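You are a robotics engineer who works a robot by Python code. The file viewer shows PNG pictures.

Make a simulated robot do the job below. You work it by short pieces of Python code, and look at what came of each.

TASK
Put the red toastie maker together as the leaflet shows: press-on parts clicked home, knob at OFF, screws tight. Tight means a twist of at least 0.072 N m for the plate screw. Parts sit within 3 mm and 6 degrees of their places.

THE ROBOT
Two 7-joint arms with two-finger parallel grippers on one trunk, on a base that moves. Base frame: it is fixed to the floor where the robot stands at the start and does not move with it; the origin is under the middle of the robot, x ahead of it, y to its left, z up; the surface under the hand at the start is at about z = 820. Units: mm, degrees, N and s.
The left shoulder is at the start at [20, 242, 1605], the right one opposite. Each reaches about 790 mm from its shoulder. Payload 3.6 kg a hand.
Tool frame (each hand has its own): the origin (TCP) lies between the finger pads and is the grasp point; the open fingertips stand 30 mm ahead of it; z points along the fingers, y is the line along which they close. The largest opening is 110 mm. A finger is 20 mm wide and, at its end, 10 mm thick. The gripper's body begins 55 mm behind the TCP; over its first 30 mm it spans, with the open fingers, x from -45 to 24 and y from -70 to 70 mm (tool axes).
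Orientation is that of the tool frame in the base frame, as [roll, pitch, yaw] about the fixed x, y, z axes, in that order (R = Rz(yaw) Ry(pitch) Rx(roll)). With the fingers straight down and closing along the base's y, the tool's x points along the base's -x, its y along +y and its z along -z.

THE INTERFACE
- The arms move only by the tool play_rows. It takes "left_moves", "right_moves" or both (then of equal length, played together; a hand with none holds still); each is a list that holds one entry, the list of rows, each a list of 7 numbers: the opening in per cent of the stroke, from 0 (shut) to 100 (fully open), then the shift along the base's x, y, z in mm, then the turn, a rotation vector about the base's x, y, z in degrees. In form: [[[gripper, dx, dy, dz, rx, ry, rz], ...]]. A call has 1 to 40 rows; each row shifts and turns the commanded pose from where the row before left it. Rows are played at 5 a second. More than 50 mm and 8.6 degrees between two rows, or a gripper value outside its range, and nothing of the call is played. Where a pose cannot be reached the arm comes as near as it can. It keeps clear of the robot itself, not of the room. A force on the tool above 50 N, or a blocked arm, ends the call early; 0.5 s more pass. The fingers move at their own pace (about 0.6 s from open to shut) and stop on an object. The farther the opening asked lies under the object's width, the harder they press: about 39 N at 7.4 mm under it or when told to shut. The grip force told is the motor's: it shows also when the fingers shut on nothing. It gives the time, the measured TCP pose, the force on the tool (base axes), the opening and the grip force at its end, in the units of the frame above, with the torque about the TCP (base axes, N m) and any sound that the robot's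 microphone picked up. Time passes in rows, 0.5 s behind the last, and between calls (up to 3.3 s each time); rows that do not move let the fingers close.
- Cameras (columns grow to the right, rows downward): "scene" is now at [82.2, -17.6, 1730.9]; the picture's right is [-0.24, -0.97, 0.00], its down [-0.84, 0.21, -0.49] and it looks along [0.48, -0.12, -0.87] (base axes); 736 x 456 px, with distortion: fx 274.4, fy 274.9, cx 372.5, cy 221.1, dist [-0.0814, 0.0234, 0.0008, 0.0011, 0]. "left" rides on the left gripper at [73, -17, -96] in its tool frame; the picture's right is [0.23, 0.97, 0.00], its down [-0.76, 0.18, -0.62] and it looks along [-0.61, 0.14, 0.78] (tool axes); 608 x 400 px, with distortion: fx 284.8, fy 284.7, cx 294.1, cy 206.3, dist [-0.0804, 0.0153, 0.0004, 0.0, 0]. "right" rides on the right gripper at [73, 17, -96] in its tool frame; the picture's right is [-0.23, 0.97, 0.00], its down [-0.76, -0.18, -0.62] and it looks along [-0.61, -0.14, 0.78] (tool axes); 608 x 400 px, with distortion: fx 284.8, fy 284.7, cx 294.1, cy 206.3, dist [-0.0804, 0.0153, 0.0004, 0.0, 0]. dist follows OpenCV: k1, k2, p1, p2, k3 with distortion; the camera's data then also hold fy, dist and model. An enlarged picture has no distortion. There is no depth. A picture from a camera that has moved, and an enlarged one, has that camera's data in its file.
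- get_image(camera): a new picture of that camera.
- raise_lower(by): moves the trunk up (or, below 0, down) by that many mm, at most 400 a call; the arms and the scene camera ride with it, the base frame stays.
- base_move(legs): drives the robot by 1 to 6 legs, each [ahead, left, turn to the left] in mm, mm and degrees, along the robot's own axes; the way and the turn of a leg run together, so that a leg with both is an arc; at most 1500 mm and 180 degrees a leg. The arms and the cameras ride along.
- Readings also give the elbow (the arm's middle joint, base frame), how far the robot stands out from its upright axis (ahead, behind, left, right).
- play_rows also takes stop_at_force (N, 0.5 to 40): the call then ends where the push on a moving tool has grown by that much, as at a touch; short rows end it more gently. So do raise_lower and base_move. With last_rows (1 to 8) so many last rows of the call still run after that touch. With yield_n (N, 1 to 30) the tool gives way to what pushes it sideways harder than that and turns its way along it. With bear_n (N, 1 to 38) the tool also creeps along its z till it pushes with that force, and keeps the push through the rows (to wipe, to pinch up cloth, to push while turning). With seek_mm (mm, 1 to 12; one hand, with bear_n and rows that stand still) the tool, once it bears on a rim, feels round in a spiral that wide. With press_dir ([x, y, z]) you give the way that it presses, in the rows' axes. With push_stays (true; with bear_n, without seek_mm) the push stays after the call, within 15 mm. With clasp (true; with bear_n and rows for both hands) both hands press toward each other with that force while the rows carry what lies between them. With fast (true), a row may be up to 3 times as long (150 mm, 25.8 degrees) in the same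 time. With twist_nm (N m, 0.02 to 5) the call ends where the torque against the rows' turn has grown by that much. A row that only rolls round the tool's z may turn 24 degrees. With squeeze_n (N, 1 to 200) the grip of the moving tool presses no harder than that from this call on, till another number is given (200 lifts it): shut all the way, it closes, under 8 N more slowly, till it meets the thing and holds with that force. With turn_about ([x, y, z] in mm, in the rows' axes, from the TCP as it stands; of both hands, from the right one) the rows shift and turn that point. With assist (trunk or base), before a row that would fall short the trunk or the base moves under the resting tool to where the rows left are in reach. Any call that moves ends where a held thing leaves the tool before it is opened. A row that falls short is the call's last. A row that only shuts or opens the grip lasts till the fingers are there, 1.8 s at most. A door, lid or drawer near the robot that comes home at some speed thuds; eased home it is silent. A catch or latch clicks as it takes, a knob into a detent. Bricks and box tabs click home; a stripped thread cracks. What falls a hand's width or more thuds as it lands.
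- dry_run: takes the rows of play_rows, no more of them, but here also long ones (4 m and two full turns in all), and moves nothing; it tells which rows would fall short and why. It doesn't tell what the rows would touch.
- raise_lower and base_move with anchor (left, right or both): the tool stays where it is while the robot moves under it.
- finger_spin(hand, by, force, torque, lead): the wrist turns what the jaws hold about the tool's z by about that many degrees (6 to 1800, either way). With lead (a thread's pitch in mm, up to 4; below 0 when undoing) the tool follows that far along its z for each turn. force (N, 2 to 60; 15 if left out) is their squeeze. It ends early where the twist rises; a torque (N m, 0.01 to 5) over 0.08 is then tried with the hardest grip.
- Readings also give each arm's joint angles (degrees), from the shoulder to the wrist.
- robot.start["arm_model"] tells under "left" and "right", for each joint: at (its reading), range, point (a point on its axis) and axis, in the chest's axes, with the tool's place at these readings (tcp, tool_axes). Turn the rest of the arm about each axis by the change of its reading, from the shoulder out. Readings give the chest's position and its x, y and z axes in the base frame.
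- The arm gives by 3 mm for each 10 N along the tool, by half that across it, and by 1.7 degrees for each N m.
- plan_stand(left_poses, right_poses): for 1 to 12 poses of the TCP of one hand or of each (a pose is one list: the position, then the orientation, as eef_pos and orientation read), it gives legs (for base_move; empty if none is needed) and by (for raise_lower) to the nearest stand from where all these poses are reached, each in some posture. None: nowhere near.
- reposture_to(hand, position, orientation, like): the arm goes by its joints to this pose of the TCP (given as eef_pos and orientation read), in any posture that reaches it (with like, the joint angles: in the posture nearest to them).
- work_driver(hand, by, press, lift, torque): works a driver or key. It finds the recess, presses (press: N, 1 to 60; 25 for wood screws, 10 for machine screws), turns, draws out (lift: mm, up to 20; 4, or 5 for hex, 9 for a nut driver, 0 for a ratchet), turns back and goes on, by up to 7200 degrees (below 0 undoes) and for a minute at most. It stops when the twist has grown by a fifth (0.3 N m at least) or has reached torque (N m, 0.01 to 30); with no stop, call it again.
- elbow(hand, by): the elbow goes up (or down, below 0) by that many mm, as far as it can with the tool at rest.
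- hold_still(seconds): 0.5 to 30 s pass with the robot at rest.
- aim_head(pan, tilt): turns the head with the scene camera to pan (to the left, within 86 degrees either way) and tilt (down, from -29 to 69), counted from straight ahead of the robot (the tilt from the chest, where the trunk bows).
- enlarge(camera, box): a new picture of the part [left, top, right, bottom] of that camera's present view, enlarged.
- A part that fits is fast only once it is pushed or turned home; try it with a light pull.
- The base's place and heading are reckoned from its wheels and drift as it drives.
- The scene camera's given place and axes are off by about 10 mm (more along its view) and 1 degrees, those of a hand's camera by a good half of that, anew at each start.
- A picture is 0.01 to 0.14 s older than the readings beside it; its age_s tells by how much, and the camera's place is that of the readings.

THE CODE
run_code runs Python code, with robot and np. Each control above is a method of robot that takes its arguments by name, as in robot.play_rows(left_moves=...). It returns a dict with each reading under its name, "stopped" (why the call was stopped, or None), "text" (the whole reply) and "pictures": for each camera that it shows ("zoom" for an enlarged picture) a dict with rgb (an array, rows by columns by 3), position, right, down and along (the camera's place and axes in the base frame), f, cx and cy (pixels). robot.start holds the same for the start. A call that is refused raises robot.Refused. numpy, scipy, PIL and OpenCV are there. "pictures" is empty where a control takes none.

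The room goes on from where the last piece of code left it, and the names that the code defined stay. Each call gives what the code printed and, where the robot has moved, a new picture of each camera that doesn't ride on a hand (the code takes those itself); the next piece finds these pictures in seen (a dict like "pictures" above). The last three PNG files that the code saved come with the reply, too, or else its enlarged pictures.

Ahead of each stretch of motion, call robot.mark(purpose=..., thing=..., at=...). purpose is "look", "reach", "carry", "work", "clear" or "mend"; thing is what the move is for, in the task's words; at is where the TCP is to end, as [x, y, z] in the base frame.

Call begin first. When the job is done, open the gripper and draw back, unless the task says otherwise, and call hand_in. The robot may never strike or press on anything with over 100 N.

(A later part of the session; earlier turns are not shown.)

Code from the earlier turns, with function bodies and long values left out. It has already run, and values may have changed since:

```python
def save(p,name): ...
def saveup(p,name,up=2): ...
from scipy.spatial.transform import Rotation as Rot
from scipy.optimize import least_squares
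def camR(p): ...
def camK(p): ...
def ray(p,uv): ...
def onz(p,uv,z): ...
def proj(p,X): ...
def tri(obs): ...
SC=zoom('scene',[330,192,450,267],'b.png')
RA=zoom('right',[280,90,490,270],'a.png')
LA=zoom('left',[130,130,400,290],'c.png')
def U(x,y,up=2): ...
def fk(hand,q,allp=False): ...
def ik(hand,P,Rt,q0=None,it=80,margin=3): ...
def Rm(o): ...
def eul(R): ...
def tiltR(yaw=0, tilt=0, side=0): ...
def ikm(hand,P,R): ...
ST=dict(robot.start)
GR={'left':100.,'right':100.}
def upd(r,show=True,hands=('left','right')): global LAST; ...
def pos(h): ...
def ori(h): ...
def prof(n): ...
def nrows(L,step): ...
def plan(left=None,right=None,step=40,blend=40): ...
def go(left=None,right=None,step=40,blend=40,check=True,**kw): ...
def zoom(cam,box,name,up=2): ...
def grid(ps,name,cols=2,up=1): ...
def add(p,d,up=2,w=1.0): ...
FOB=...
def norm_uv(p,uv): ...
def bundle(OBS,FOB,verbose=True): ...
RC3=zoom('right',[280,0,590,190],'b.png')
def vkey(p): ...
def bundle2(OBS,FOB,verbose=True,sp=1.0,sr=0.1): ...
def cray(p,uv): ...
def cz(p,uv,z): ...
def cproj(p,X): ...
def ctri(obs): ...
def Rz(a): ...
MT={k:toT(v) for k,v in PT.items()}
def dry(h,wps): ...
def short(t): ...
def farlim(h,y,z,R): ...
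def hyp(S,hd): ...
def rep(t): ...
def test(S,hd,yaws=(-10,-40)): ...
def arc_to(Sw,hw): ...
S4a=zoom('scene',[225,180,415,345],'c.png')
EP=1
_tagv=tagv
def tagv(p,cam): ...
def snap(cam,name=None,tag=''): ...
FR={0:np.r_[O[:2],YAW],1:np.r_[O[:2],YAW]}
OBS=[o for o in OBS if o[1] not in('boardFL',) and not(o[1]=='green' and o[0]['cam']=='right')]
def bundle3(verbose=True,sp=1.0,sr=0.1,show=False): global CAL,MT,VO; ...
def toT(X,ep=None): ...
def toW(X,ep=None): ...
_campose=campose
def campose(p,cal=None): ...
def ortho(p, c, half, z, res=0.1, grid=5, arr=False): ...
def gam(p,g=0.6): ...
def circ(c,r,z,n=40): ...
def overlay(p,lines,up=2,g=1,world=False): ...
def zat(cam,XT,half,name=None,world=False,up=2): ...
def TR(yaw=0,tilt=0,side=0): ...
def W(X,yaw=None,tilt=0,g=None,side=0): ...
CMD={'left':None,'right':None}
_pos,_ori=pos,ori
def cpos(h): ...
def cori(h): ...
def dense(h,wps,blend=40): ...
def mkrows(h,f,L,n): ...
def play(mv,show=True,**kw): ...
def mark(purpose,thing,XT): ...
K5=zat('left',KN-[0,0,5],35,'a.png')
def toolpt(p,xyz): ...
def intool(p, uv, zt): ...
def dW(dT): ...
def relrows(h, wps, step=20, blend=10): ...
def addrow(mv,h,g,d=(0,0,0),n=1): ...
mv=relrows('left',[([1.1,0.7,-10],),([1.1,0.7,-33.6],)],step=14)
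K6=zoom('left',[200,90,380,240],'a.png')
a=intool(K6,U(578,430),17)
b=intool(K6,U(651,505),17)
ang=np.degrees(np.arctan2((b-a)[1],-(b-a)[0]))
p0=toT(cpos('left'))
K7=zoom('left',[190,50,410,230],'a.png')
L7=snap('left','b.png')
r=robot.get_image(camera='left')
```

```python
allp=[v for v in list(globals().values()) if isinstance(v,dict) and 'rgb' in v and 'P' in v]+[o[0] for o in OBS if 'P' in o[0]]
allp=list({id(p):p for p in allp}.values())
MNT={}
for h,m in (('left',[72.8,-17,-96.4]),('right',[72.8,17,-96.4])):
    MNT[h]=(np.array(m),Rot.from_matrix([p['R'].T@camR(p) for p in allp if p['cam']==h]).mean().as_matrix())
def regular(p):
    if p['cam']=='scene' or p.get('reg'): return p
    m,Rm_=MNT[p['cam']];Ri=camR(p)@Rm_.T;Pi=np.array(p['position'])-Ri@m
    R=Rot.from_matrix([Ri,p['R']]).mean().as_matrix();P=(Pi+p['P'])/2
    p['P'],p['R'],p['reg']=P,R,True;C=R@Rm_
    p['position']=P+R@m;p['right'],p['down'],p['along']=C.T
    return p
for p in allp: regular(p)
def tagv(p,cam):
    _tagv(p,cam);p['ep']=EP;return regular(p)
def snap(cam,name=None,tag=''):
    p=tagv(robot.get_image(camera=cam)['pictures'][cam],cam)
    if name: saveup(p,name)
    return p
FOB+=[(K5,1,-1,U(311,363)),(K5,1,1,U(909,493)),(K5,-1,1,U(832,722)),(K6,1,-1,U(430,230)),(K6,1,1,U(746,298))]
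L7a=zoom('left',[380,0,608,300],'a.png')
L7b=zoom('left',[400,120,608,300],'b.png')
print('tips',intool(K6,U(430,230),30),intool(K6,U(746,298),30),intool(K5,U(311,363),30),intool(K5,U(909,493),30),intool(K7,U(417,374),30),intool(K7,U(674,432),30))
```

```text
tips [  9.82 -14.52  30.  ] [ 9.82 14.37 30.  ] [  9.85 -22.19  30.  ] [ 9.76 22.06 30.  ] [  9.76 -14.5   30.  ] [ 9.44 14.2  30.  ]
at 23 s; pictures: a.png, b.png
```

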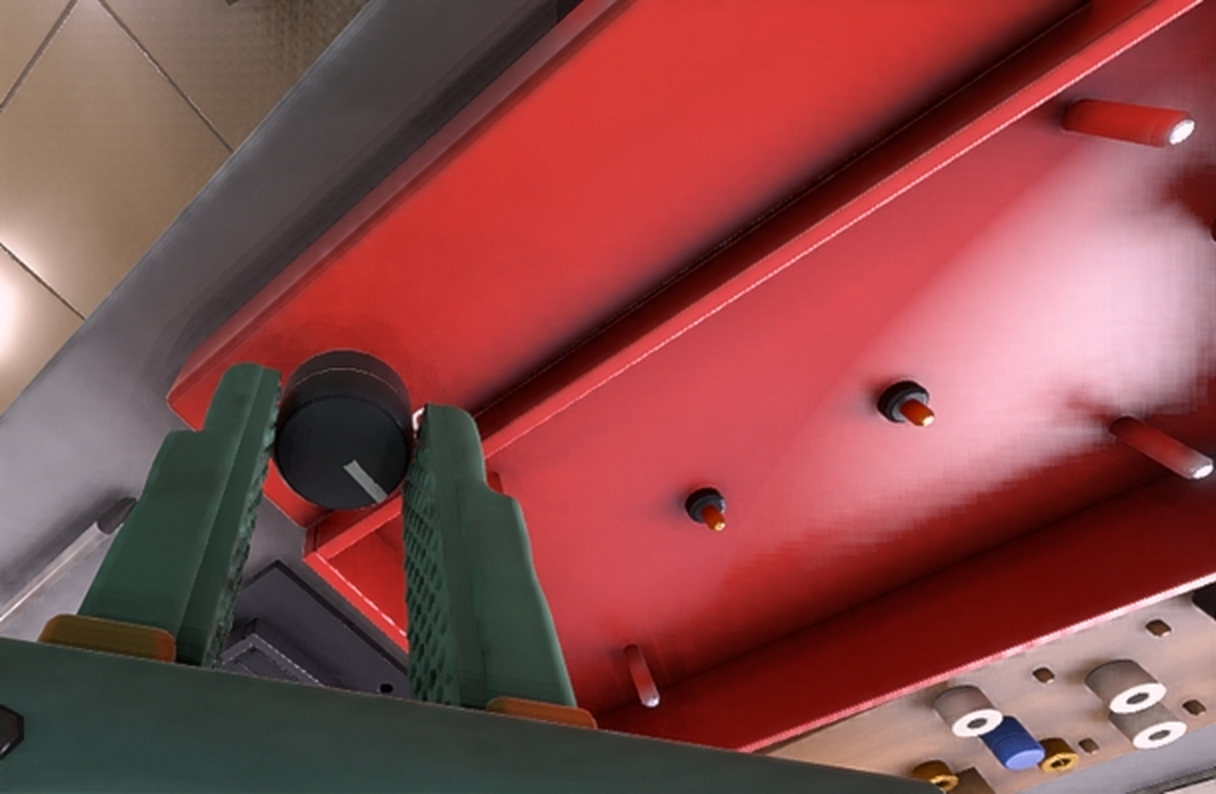

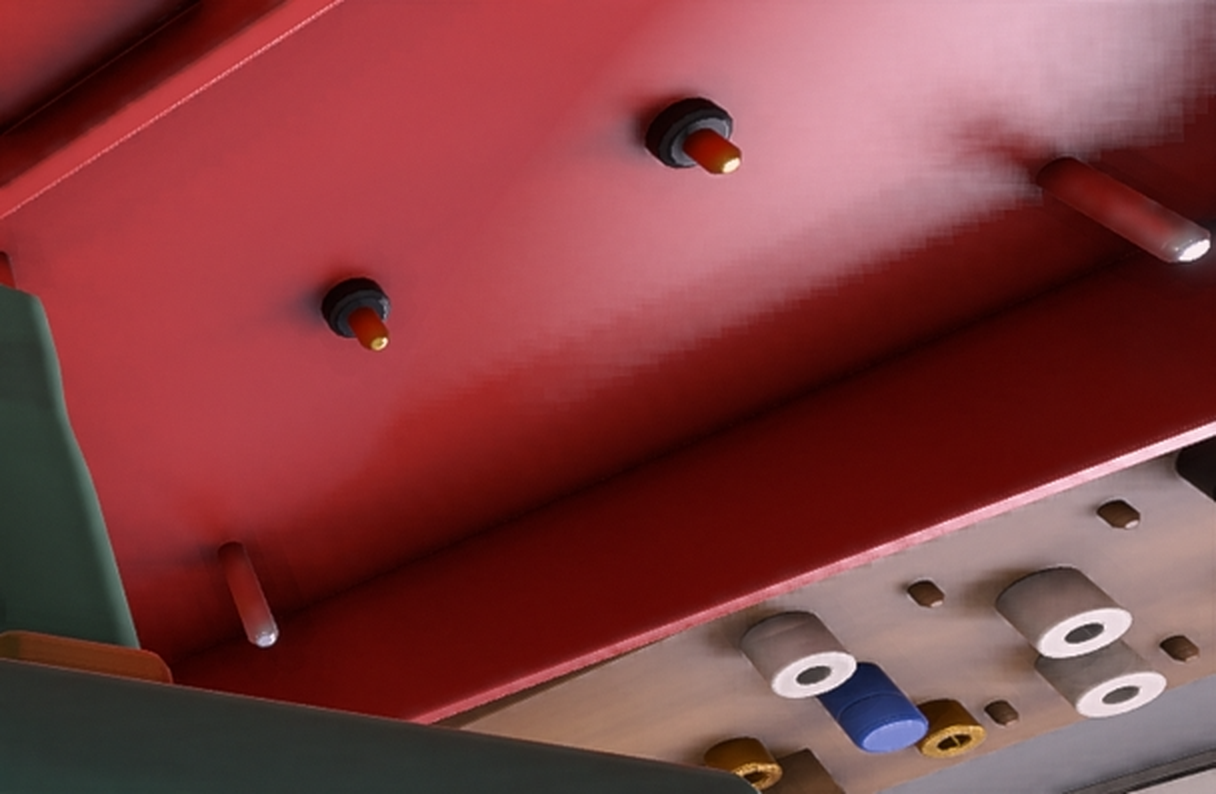

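```python
add(L7b,dict(pinR=(379,342),pinL=(731,164),postBR=(265,639),postBL=(1193,250),w4=(813,676),w3=(1085,633),w2=(1121,694),b1=(954,741),blue=(893,735)))
add(L7a,dict(postFL=(1182,130)))
add(L7,dict(plholeL=(598,528)),2,0.5)
OBS=[o for o in OBS if o[1] not in('knob',)]
VO={}
bundle3(sp=0.6,sr=0.08,show=True)
def tcp_of(p):
    # the TCP pose (table frame) as the picture tells it
    o,R=p['fix'] if 'fix' in p else campose(p);o0,R0_=_campose(p)
    Rt=R@R0_.T@p['R'];Pt=o+Rt@(p['R'].T@(p['P']-o0))
    return toT(Pt,p['ep']),Rz(-FR[p['ep']][2])@Rt
def ypr(Rt):
    z=Rt[:,2];f=-Rt[:,0];return np.degrees([np.arctan2(f[1],f[0]),np.arctan2(z[0],-z[2]),np.arctan2(z[1],-z[2])])
P,Rt=tcp_of(L7b);print('tcp',P,ypr(Rt),'cmd',toT(cpos('left')))
for zt in (17,18,19):
    e=[intool(K7,U(*q),zt) for q in ((407,510),(641,523),(527,417),(527,620))];c=np.mean(e,0);print(zt,c,np.linalg.norm(e[0]-e[1]),'bottom',np.linalg.norm((intool(K7,U(533,335),zt+18)-c)[:2]),P+Rt@c)
a=intool(K7,U(537,540),18);b=intool(K7,U(596,602),18);print('pointer',np.degrees(np.arctan2(*(Rt@(b-a))[[1,0]])))
print(MT['shaft'])
grid([ortho(S4a,[-105,-80],30,852),ortho(RC3,[-105,-80],30,852),ortho(RA,[-105,-80],30,852),ortho(S4a,[-102,80],30,852),ortho(LA,[-102,80],30,852),ortho(SC,[-102,80],30,852)],'a.png',3)
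```

```text
{'left': array([ 0.02, -0.5 , -0.13,  7.06,  3.45,  8.38]), 'right': array([-0.16,  0.13, -0.  , -8.53,  1.59, -2.57]), 'scene': array([ 0.18, -0.57, -0.17, -0.81, -6.01, 15.02])} [ 9.89 29.94  0.96] {0: array([ 561.44, -137.18,  -10.57]), 1: array([ 558.37, -138.86,  -10.66])}
rms mrad 0.47254594395711674
  off right 0 p2 [-0.01 -6.02]
right [ 470.08 -269.78  941.53] [ 0.02  0.02 -0.01 -0.31 -0.13 -0.01]
left [739.5  -19.52 940.33] [-0.01  0.04 -0.07 -0.19  0.11  0.18]
scene None [-0.02 -0.    0.02 -0.09 -0.13 -0.12]
left [ 436.09 -195.13  911.8 ] [ 0.   -0.02  0.03  0.28  0.02 -0.02]
{'b1': [217.0, 36.3, 833.9], 'b2': [204.4, -6.8, 833.7], 'b3': [210.8, -72.8, 834.2], 'b4': [209.3, -116.7, 834.7], 'blue': [188.2, 22.6, 841.5], 'boardBL': [231.1, 178.4, 825.0], 'boardFL': [120.7, 166.9, 825.5], 'boardFR': [161.7, -140.8, 822.3], 'bossL': [-0.3, 102.7, 854.1], 'bossR': [-0.4, -103.1, 853.6], 'green': [164.3, 149.7, 837.1], 'knob': [294.5, 383.7, 838.8], 'labBL': [8.1, 333.3, 853.7], 'labBR': [8.3, 233.7, 854.8], 'labFL': [-31.6, 332.8, 854.4], 'labFR': [-31.0, 233.4, 854.6], 'lugL_BL': [99.7, 119.9, 888.4], 'lugL_BR': [99.8, 109.9, 889.0], 'lugL_FL': [81.5, 119.7, 887.9], 'lugL_FR': [81.9, 109.6, 887.6], 'lugR_BL': [99.9, -110.4, 888.1], 'lugR_BR': [99.4, -120.2, 888.5], 'lugR_FL': [81.7, -110.3, 886.0], 'lugR_FR': [80.7, -119.9, 887.1], 'p1': [238.1, -74.2, 864.7], 'p2': [242.5, -110.0, 865.0], 'pinL': [0.4, 28.3, 840.7], 'pinR': [0.5, -27.8, 840.4], 'plholeL': [12.4, -164.3, 824.3], 'postBL': [48.1, 74.9, 853.0], 'postBR': [48.1, -75.1, 853.0], 'postFL': [-48.1, 75.2, 852.8], 'postFR': [-48.1, -74.9, 852.8], 'power': [-101.1, 98.4, 861.3], 'rBL': [224.0, 380.4, 822.7], 'rBR': [228.5, 230.8, 823.2], 'rFL': [128.1, 377.3, 822.5], 'rFR': [133.0, 227.4, 822.6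], 'rcL': [178.0, 332.0, 821.9], 'rcR': [179.2, 275.8, 822.9], 'ready': [-101.1, 58.2, 861.6], 'red': [222.0, 142.4, 836.9], 's1': [230.0, -6.3, 854.9], 's2': [234.2, -38.5, 854.7], 'shaft': [-107.7, -77.9, 860.7], 'thermo': [149.0, 99.9, 840.3], 'w1': [207.0, 112.2, 838.3], 'w2': [210.2, 67.5, 838.0], 'w3': [178.0, 62.8, 838.1], 'w4': [158.4, 13.3, 838.1]}
tcp [-109.44  -77.8   911.79] [-51.88   0.1   -0.3 ] cmd [-108.31  -78.19  911.85]
17 [ 2.51 -0.49 17.  ] 24.14062219484033 bottom 12.544784119384932 [-111.35  -76.22  894.78]
18 [ 1.92 -0.42 18.  ] 24.362093970871918 bottom 12.72738545179999 [-110.93  -76.64  893.78]
19 [ 1.33 -0.35 19.  ] 24.583565746903503 bottom 12.909989755889297 [-110.51  -77.06  892.78]
pointer -0.3912031909883722
[-107.66  -77.86  860.72]
cell 601 601
at 23 s; pictures: a.png
```

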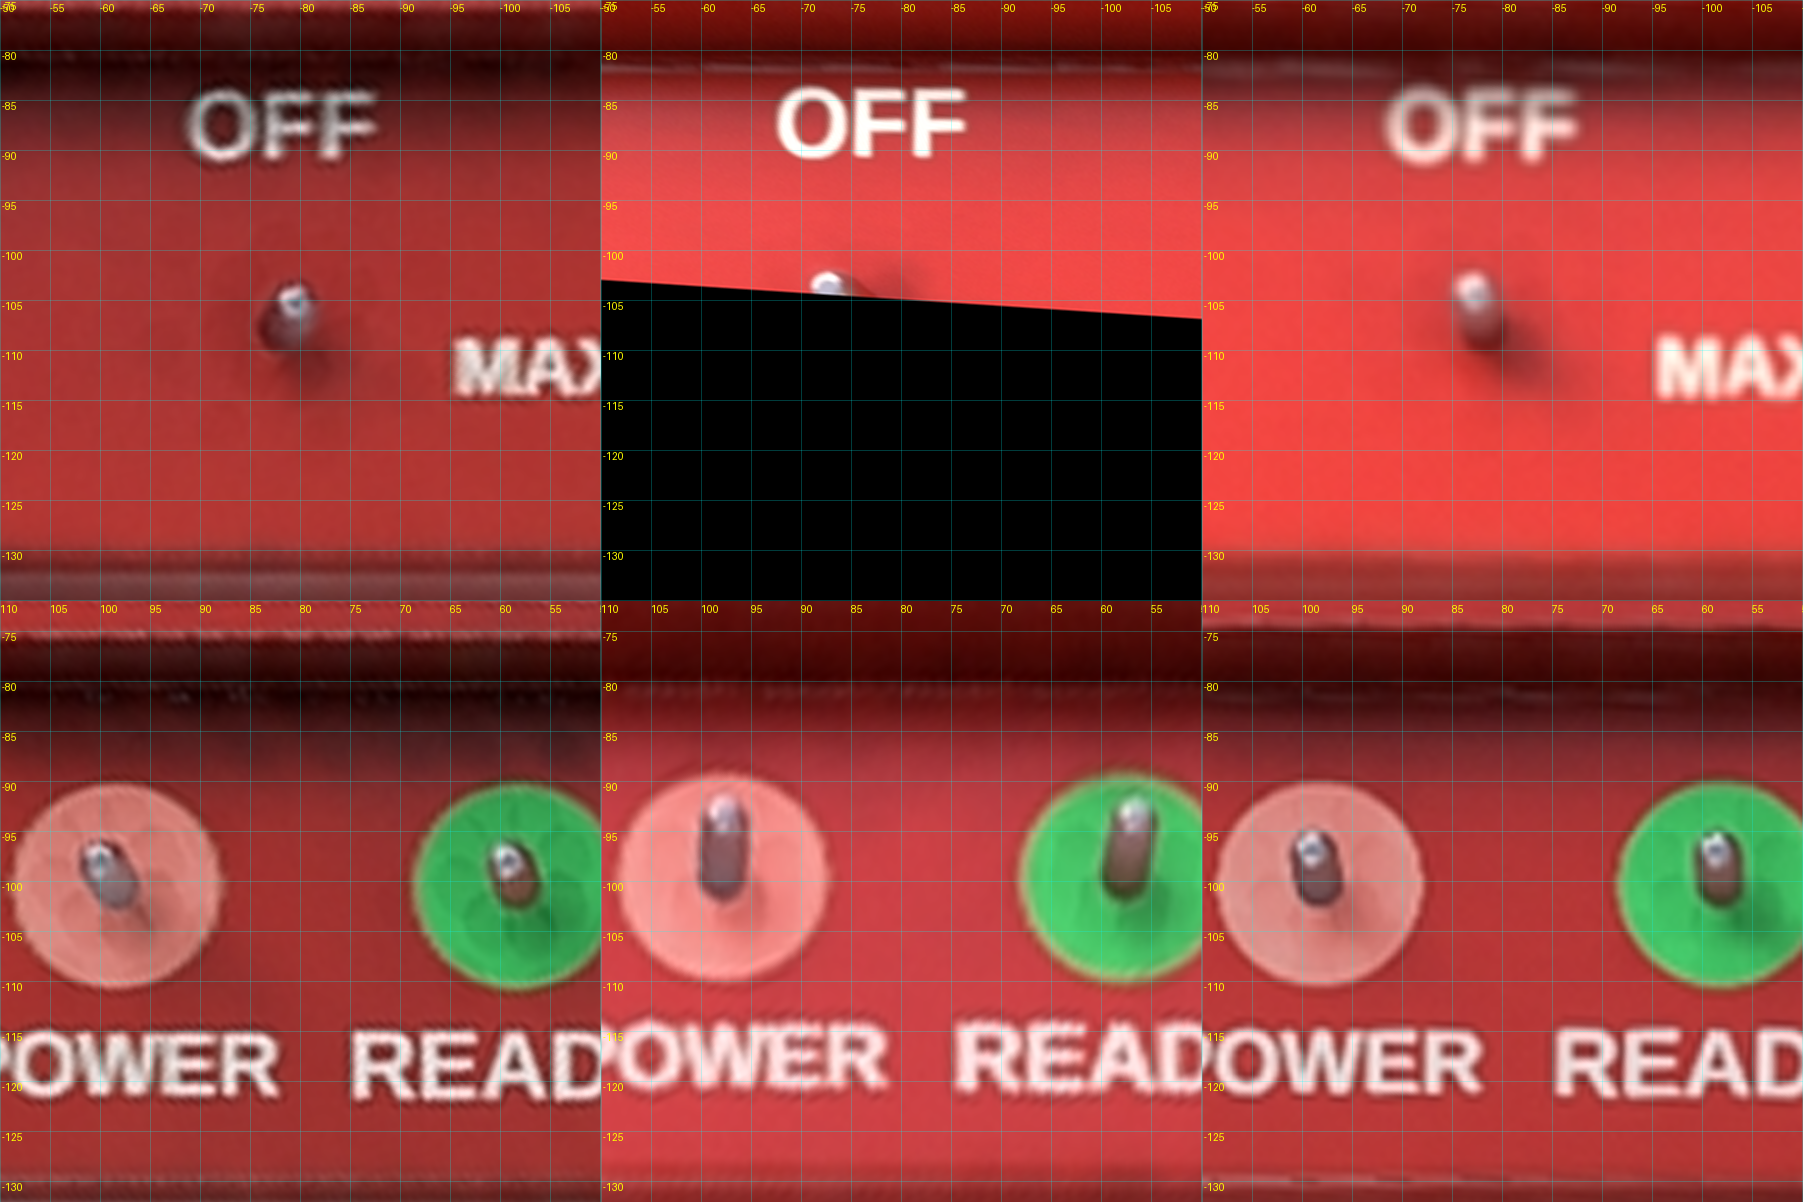

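```python
mark('work','knob',[-106.4,-78.8,889])
mv=relrows('left',[([3.0,-1.0,-7],),([3.0,-1.0,-26],)],step=4,blend=3)
play(mv,stop_at_force=6)
K8=zoom('left',[190,50,410,230],'a.png')
```

```text
t 25.0 stopped: stopped in row 7 (left hand): the force on the tool changed by as much as was asked; the commanded pose now lies on the row's line, as far along as the tool got | left joints allow a turn about the tool's z of: [290.0, -60.0] / stopped in row 7 (left hand): the force on the tool changed by as much as was asked; the commanded pose now lies on the row's line, as far along as the tool got
  left [ 441.  -197.5  899.6] [-179.9    0.4  117.4] F [ 0.6 -0.9  2.6] T [ 0.02 -0.02 -0.03] w 26.8 g 39.8 q [  55.    2.  -77.  105.  103. -138.  110.]
   T [-104.5   -79.33  899.6 ] read-pred [ 0.81 -0.13 13.75] [-0.28 -0.07  0.04] elbow [ -34.86  191.42 1016.4 ]
at 25 s; pictures: scene, a.png
```

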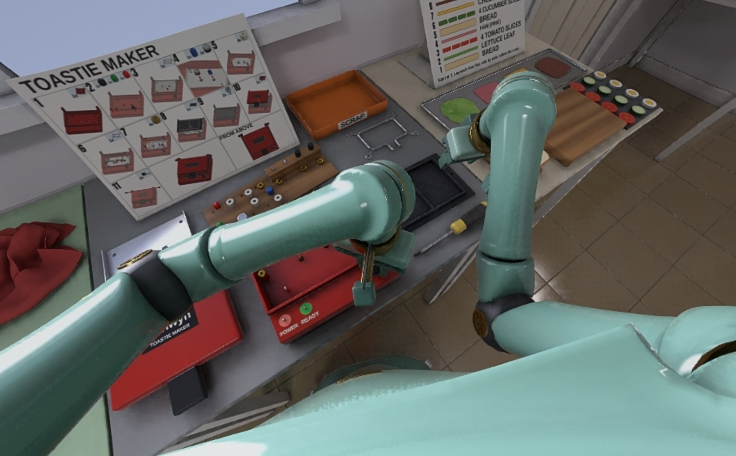

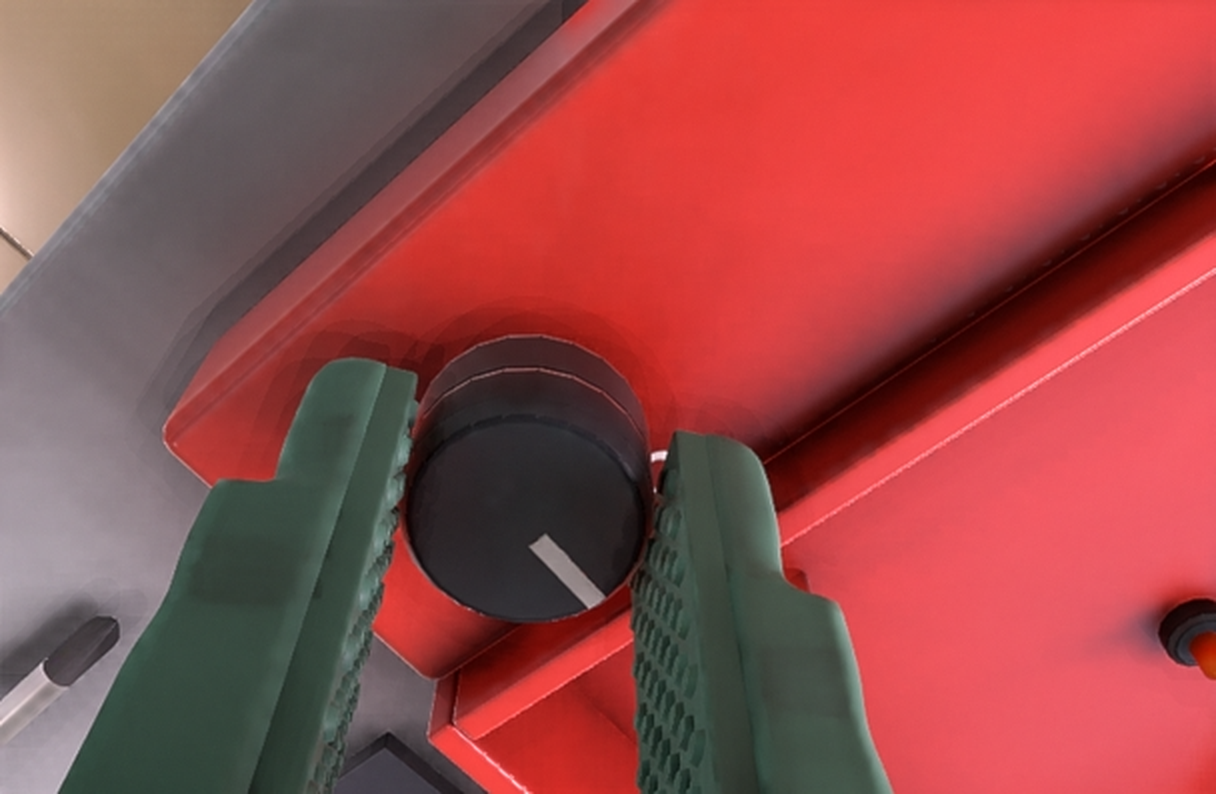

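```python
L8a=zoom('left',[380,0,608,300],'a.png');L8b=zoom('left',[400,120,608,300],'b.png')
print(toT(L8a['P']))
```

```text
[-104.28  -78.52  899.09]
at 25 s; pictures: a.png, b.png
```

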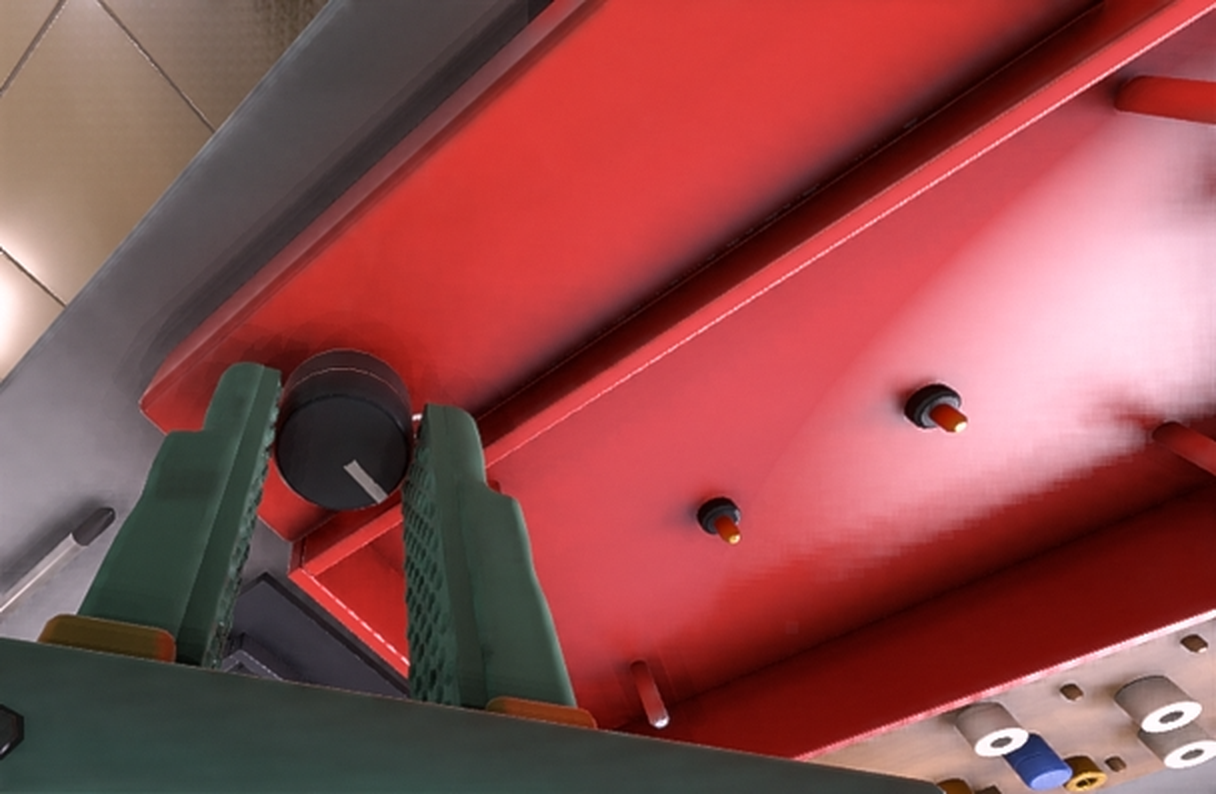

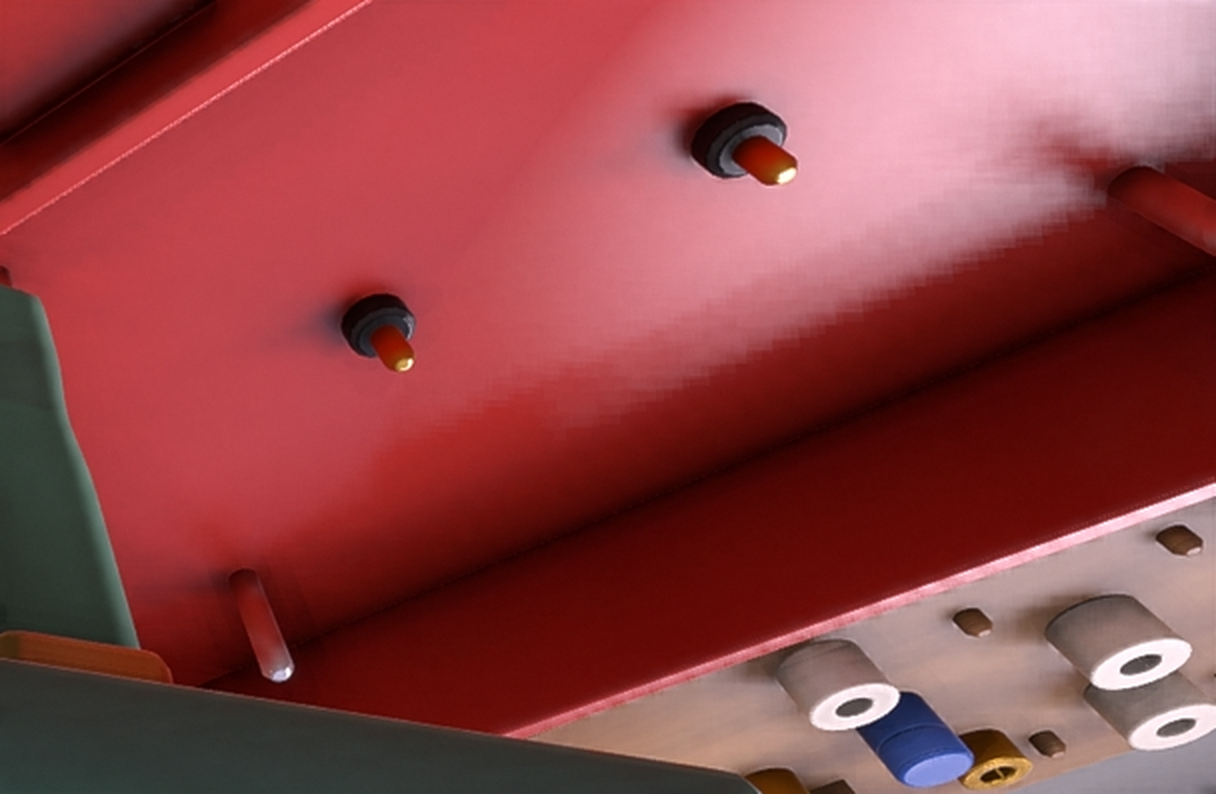

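```python
def pnp(picks,sp=1.5,sr=0.08,store=True,verbose=True):
    # picks: list of (picture, point name or xyz in table frame, pixel); all of one stop. Finds that stop's pose offset.
    p0=picks[0][0];o0,R0_=_campose(p0)
    X=np.array([toW(MT[n] if isinstance(n,str) else n,p0['ep']) for p,n,uv in picks]);nu=np.array([norm_uv(p,uv) for p,n,uv in picks])
    def res(v):
        q=(X-o0-v[3:])@(Rot.from_rotvec(v[:3],degrees=True).as_matrix()@R0_)
        return np.r_[((q[:,:2]/q[:,2:]-nu)*q[:,2:]/np.maximum(0.15,0.0007*q[:,2:])).ravel(),v[:3]/sr,v[3:]/sp]
    s=least_squares(res,np.zeros(6),loss='soft_l1')
    if store: VO[vkey(p0)]=s.x
    if verbose: print('pnp',s.x,'res',res(s.x)[:-6].round(1))
    return s.x
def pk(p,d,up=2): return [(p,k,U(v[0],v[1],up)) for k,v in d.items()]
pnp(pk(L8b,dict(pinR=(404,364),pinL=(786,175),postBR=(282,675),w4=(855,707),w3=(1141,665),w2=(1179,727),b1=(999,774))))
P,Rt=tcp_of(L8b);print(P,ypr(Rt),'knob',P+Rt@[1.5,-0.35,36.7])
```

```text
pnp [ 0.02 -0.   -0.1  -0.49 -0.39  0.39] res [ 0.8 -0.3 -0.2  0.2 -0.9 -0.2  0.4  1.5  2.4 -0.3 -1.2  0.4 -0.4 -0.9]
[-104.79  -79.05  899.46] [-51.97   0.12  -0.28] knob [-105.91  -78.26  862.75]
at 25 s; pictures: none, as the robot has not moved
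```

```python
LOG=[]
def play(mv,show=True,**kw):
    pred={}
    for h in GR:
        if h+'_moves' in mv:
            p,R=cpos(h).copy(),cori(h)
            for row in mv[h+'_moves'][0]: p=p+row[1:4];R=Rot.from_rotvec(row[4:7],degrees=True).as_matrix()@R
            pred[h]=(p,R)
    r=robot.play_rows(**mv,**kw)
    r['text']='\n'.join(l for l in r['text'].split('\n') if 'joints allow' not in l and l!=r['stopped'])
    upd(r,show,list(pred))
    for h,(p,R) in pred.items():
        GR[h]=mv[h+'_moves'][0][-1][0];d=_pos(h)-p;dr=Rot.from_matrix(_ori(h)@R.T).as_rotvec()
        if r['stopped'] or 'bear_n' in kw or 'yield_n' in kw or np.linalg.norm(d)>12: CMD[h]=None
        else: CMD[h]=(p,R);LOG.append((h,p,d,dr))
        if show: print('   T',toT(_pos(h)),'read-pred',d@Rz(FR[EP][2]),np.degrees(dr),'elbow',toT(ST[h+'_elbow']))
    return r
mv=relrows('left',[([-1.8,0.4,0.8],),([-1.8,0.4,-14],)],step=2.5,blend=0.5)
play(mv,stop_at_force=7)
K9=zoom('left',[190,50,410,230],'a.png');print(toT(K9['P']))
```

```text
t 26.6 stopped: stopped in row 5 (left hand): the force on the tool changed by as much as was asked; the commanded pose now lies on the row's line, as far along as the tool got | 
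  left [ 441.7 -196.7  901.1] [-179.9    0.4  117.4] F [ 0.  -0.7  1.3] T [-0.02  0.01  0.01] w 26.8 g 38.5 q [  55.    2.  -77.  105.  103. -138.  110.]
   T [-103.96  -78.41  901.1 ] read-pred [ 2.34  0.52 15.5 ] [0. 0. 0.] elbow [ -35.2   192.68 1018.9 ]
[-104.27  -78.8   900.51]
at 27 s; pictures: scene, a.png
```

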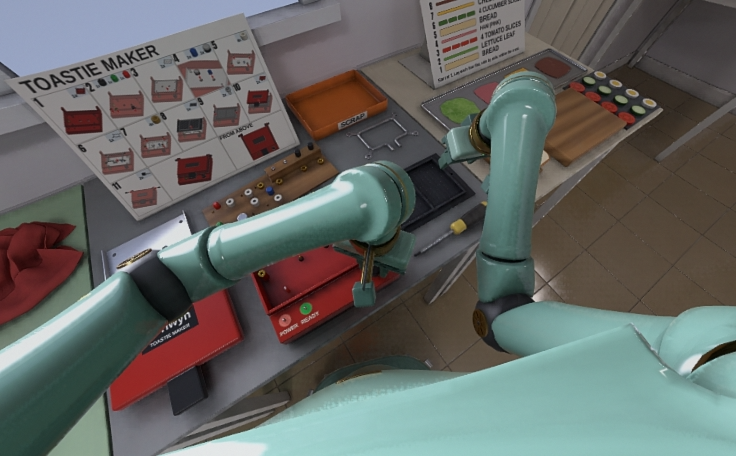

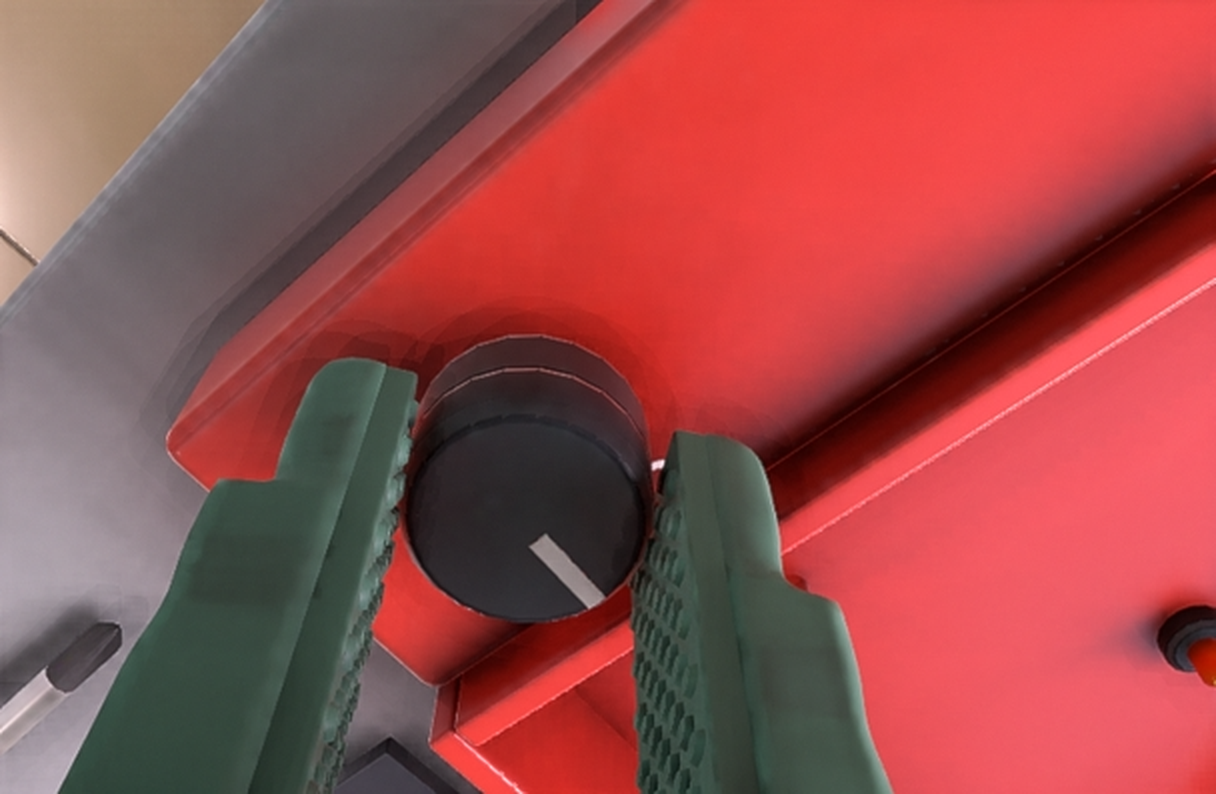

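```python
L9b=zoom('left',[400,120,608,300],'b.png')
S9=zat('scene',[-105,-78,865],45,'a.png')
```

```text
at 27 s; pictures: b.png, a.png
```

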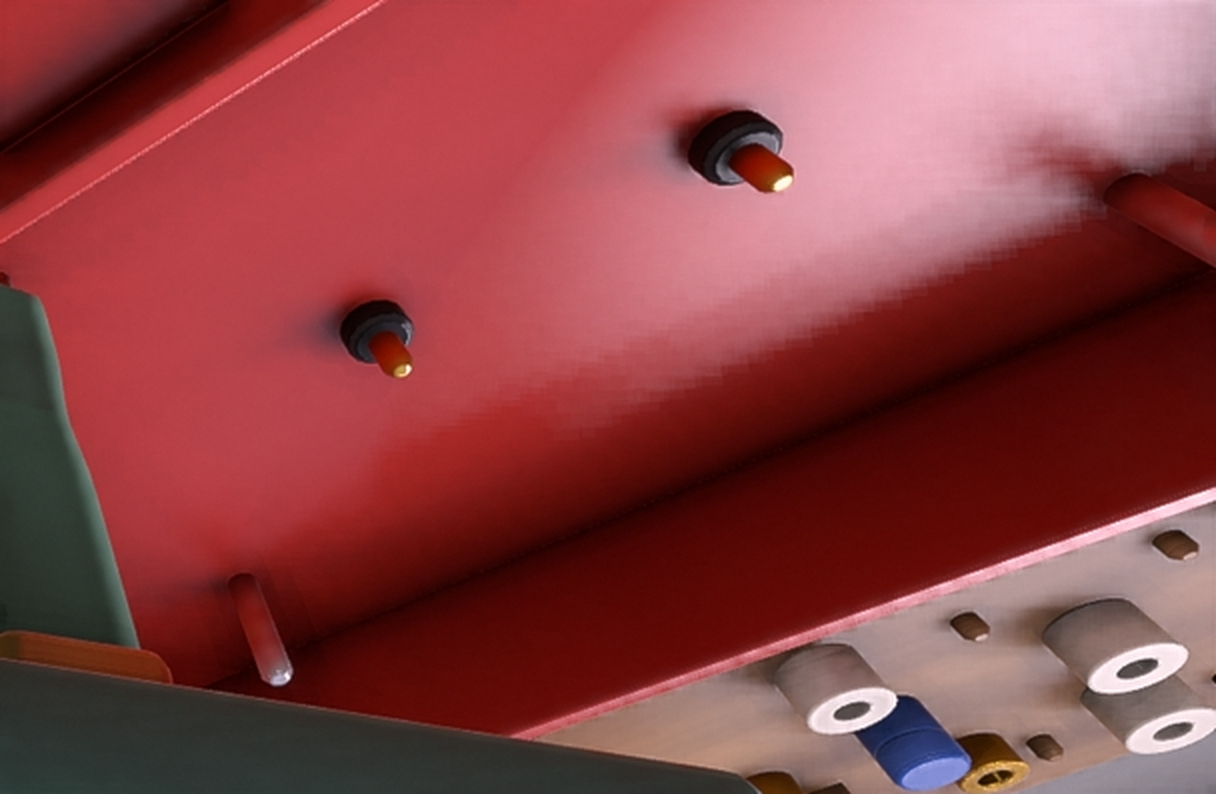

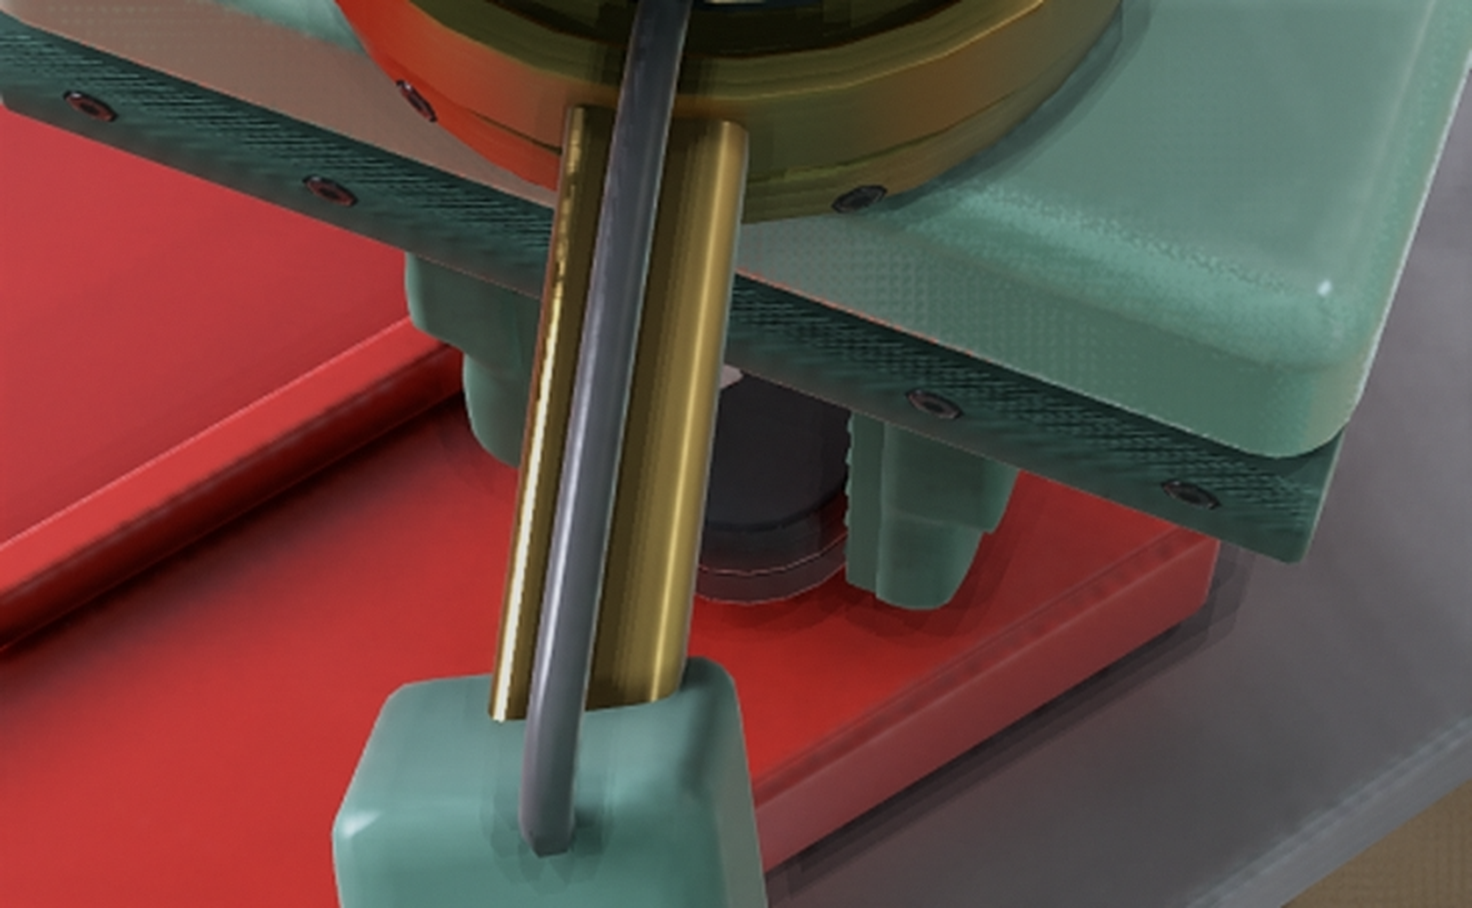

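```python
pnp(pk(L9b,dict(pinR=(402,369),pinL=(782,183),postBR=(280,679),w4=(852,711),w3=(1137,669),w2=(1176,731),b1=(996,778))))
P,Rt=tcp_of(L9b);print(P,ypr(Rt),'knob',P+Rt@[1.5,-0.35,36.7])
save(overlay(S9,[circ(MT['shaft'],13.5,862.7),circ(P+Rt@[1.5,-0.35,36.7],13.5,862.7)]),'a.png')
```

```text
pnp [ 0.04  0.   -0.01 -1.31  0.78 -0.86] res [ 0.5  0.5 -0.3 -0.2 -0.6 -0.8  0.5  1.1  3.   0.1 -1.6  0.4 -0.2 -1.6]
[-105.73  -78.22  899.6 ] [-51.96   0.1   -0.37] knob [-106.86  -77.49  862.9 ]
at 27 s; pictures: a.png
```

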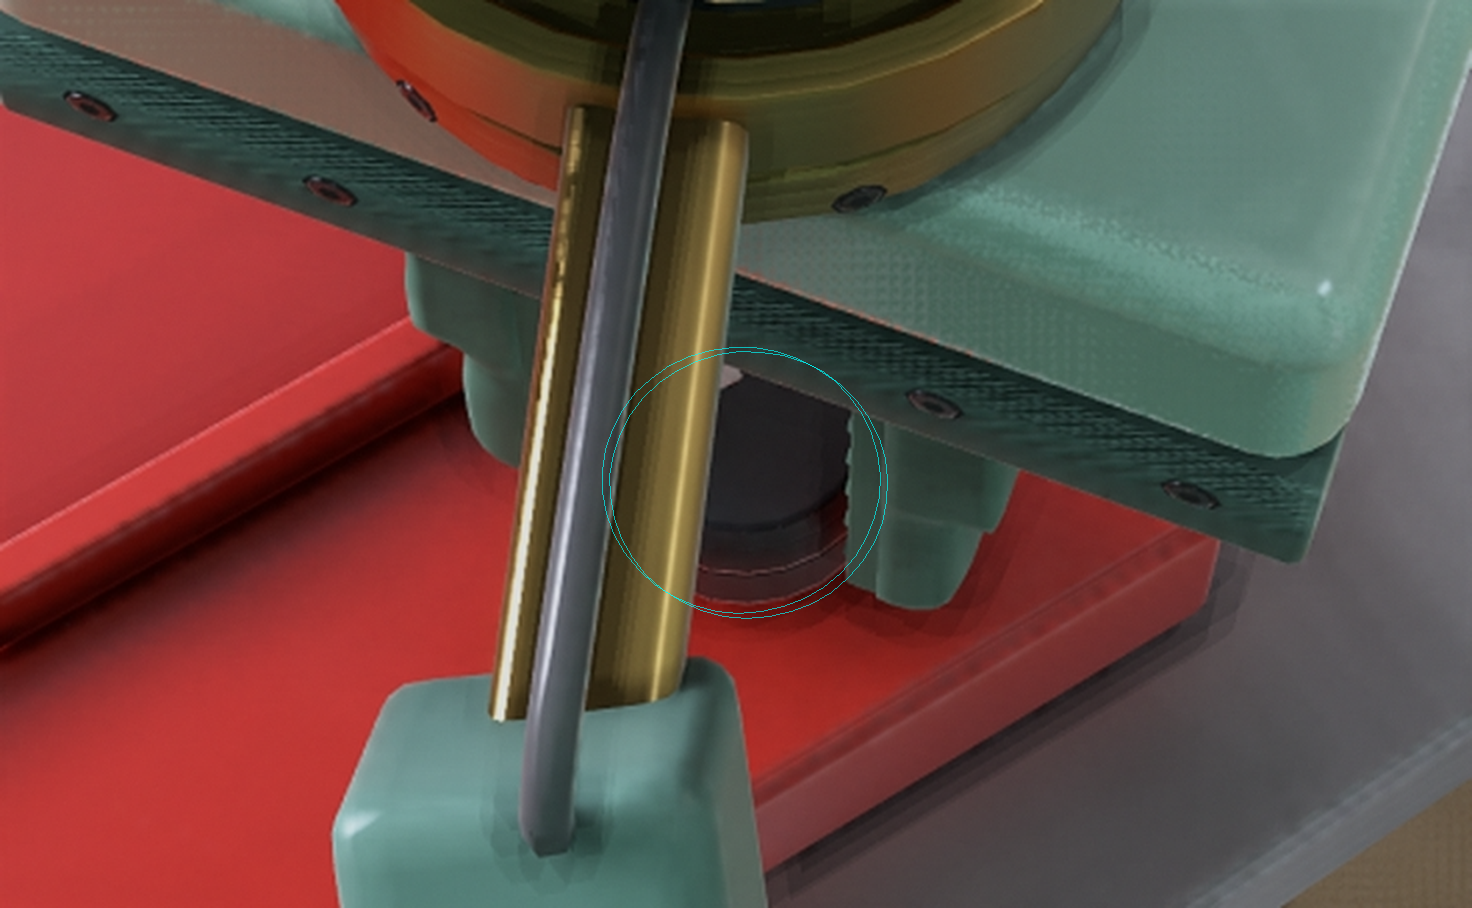

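```python
def still(h,n,g=None): return {h+'_moves':[[[GR[h] if g is None else g/1.1,0,0,0,0,0,0] for i in range(n)]]}
r=play(still('left',5),bear_n=22,seek_mm=3)
K10=zoom('left',[190,50,410,230],'a.png');print(toT(K10['P']))
L10b=zoom('left',[400,120,608,300],'b.png')
```

```text
t 31.6 stopped: stopped in row 5 (left hand): it sank and bears again, or is held from two sides; the commanded pose is now the measured one | the left tool went since the first touch: [-2.8, 0.9, -8.1] / heard: snap
  left [ 438.1 -196.   891.9] [179.4   0.2 117.1] F [-0.3  1.   0.2] T [ 0.04 -0.03  0.02] w 26.8 g 39.6 q [  55.    2.  -79.  104.  101. -137.  110.]
   T [-107.63  -78.39  891.9 ] read-pred [-3.67  0.02 -9.2 ] [ 0.5  -0.53 -0.3 ] elbow [ -34.66  191.46 1017.3 ]
[-107.52  -78.15  891.45]
at 32 s; pictures: scene, a.png, b.png
```

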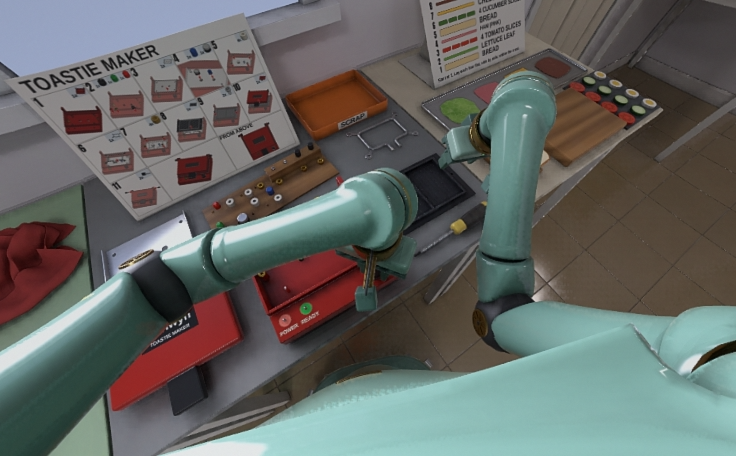

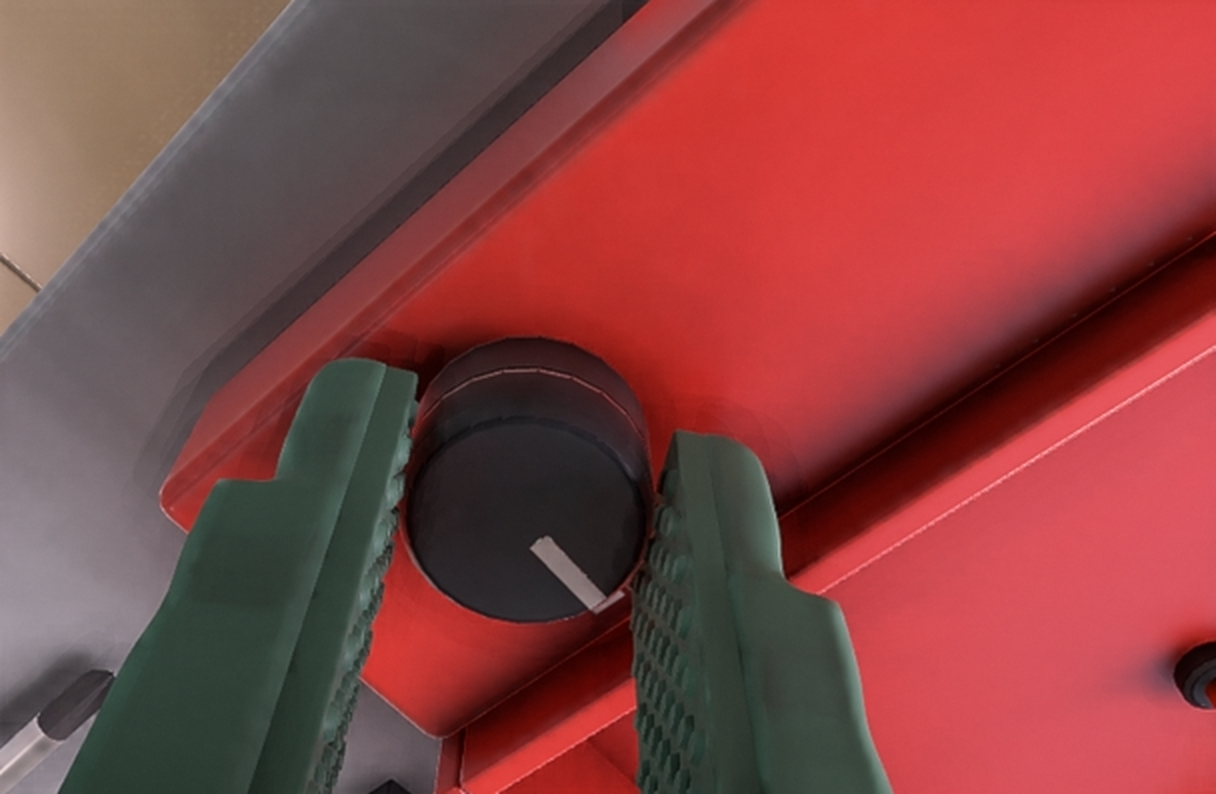

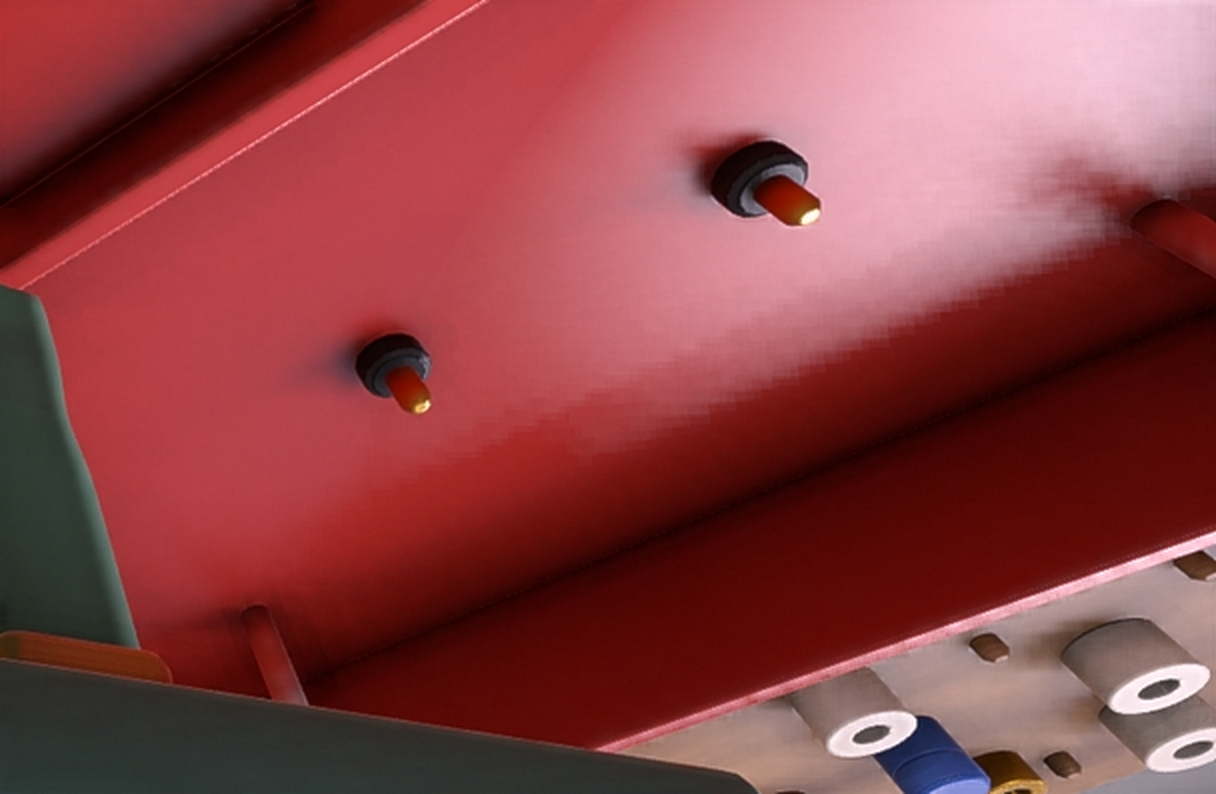

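```python
pnp(pk(L10b,dict(w4=(873,734),w3=(1159,688),w2=(1196,751))),store=False)
pnp(pk(L10b,dict(pinR=(421,406),pinL=(809,216),w4=(873,734),w3=(1159,688),w2=(1196,751))))
P,Rt=tcp_of(L10b);print(P,ypr(Rt),'knob',P+Rt@[1.5,-0.35,36.7])
print([toT(cz(L10b,U(*q),MT[k][2]))-MT[k] for k,q in (('pinR',(421,406)),('pinL',(809,216)))])
save(ortho(K10,[-105,-85],40,853),'a.png')
```

```text
pnp [ 0.01  0.03  0.01 -0.79  0.09  0.12] res [-0.6  0.3  3.4  0.8 -0.6 -2.5]
pnp [ 0.01  0.   -0.11 -1.17  0.88  0.02] res [ 0.4 -0.6 -0.  -0.1 -1.   1.1  2.8  1.2 -0.8 -2.4]
[-108.93  -77.58  891.46] [-52.31   0.61   0.21] knob [-109.73  -76.48  854.75]
[array([ 0.09, -0.09,  0.  ]), array([0.02, 0.  , 0.  ])]
at 32 s; pictures: a.png
```

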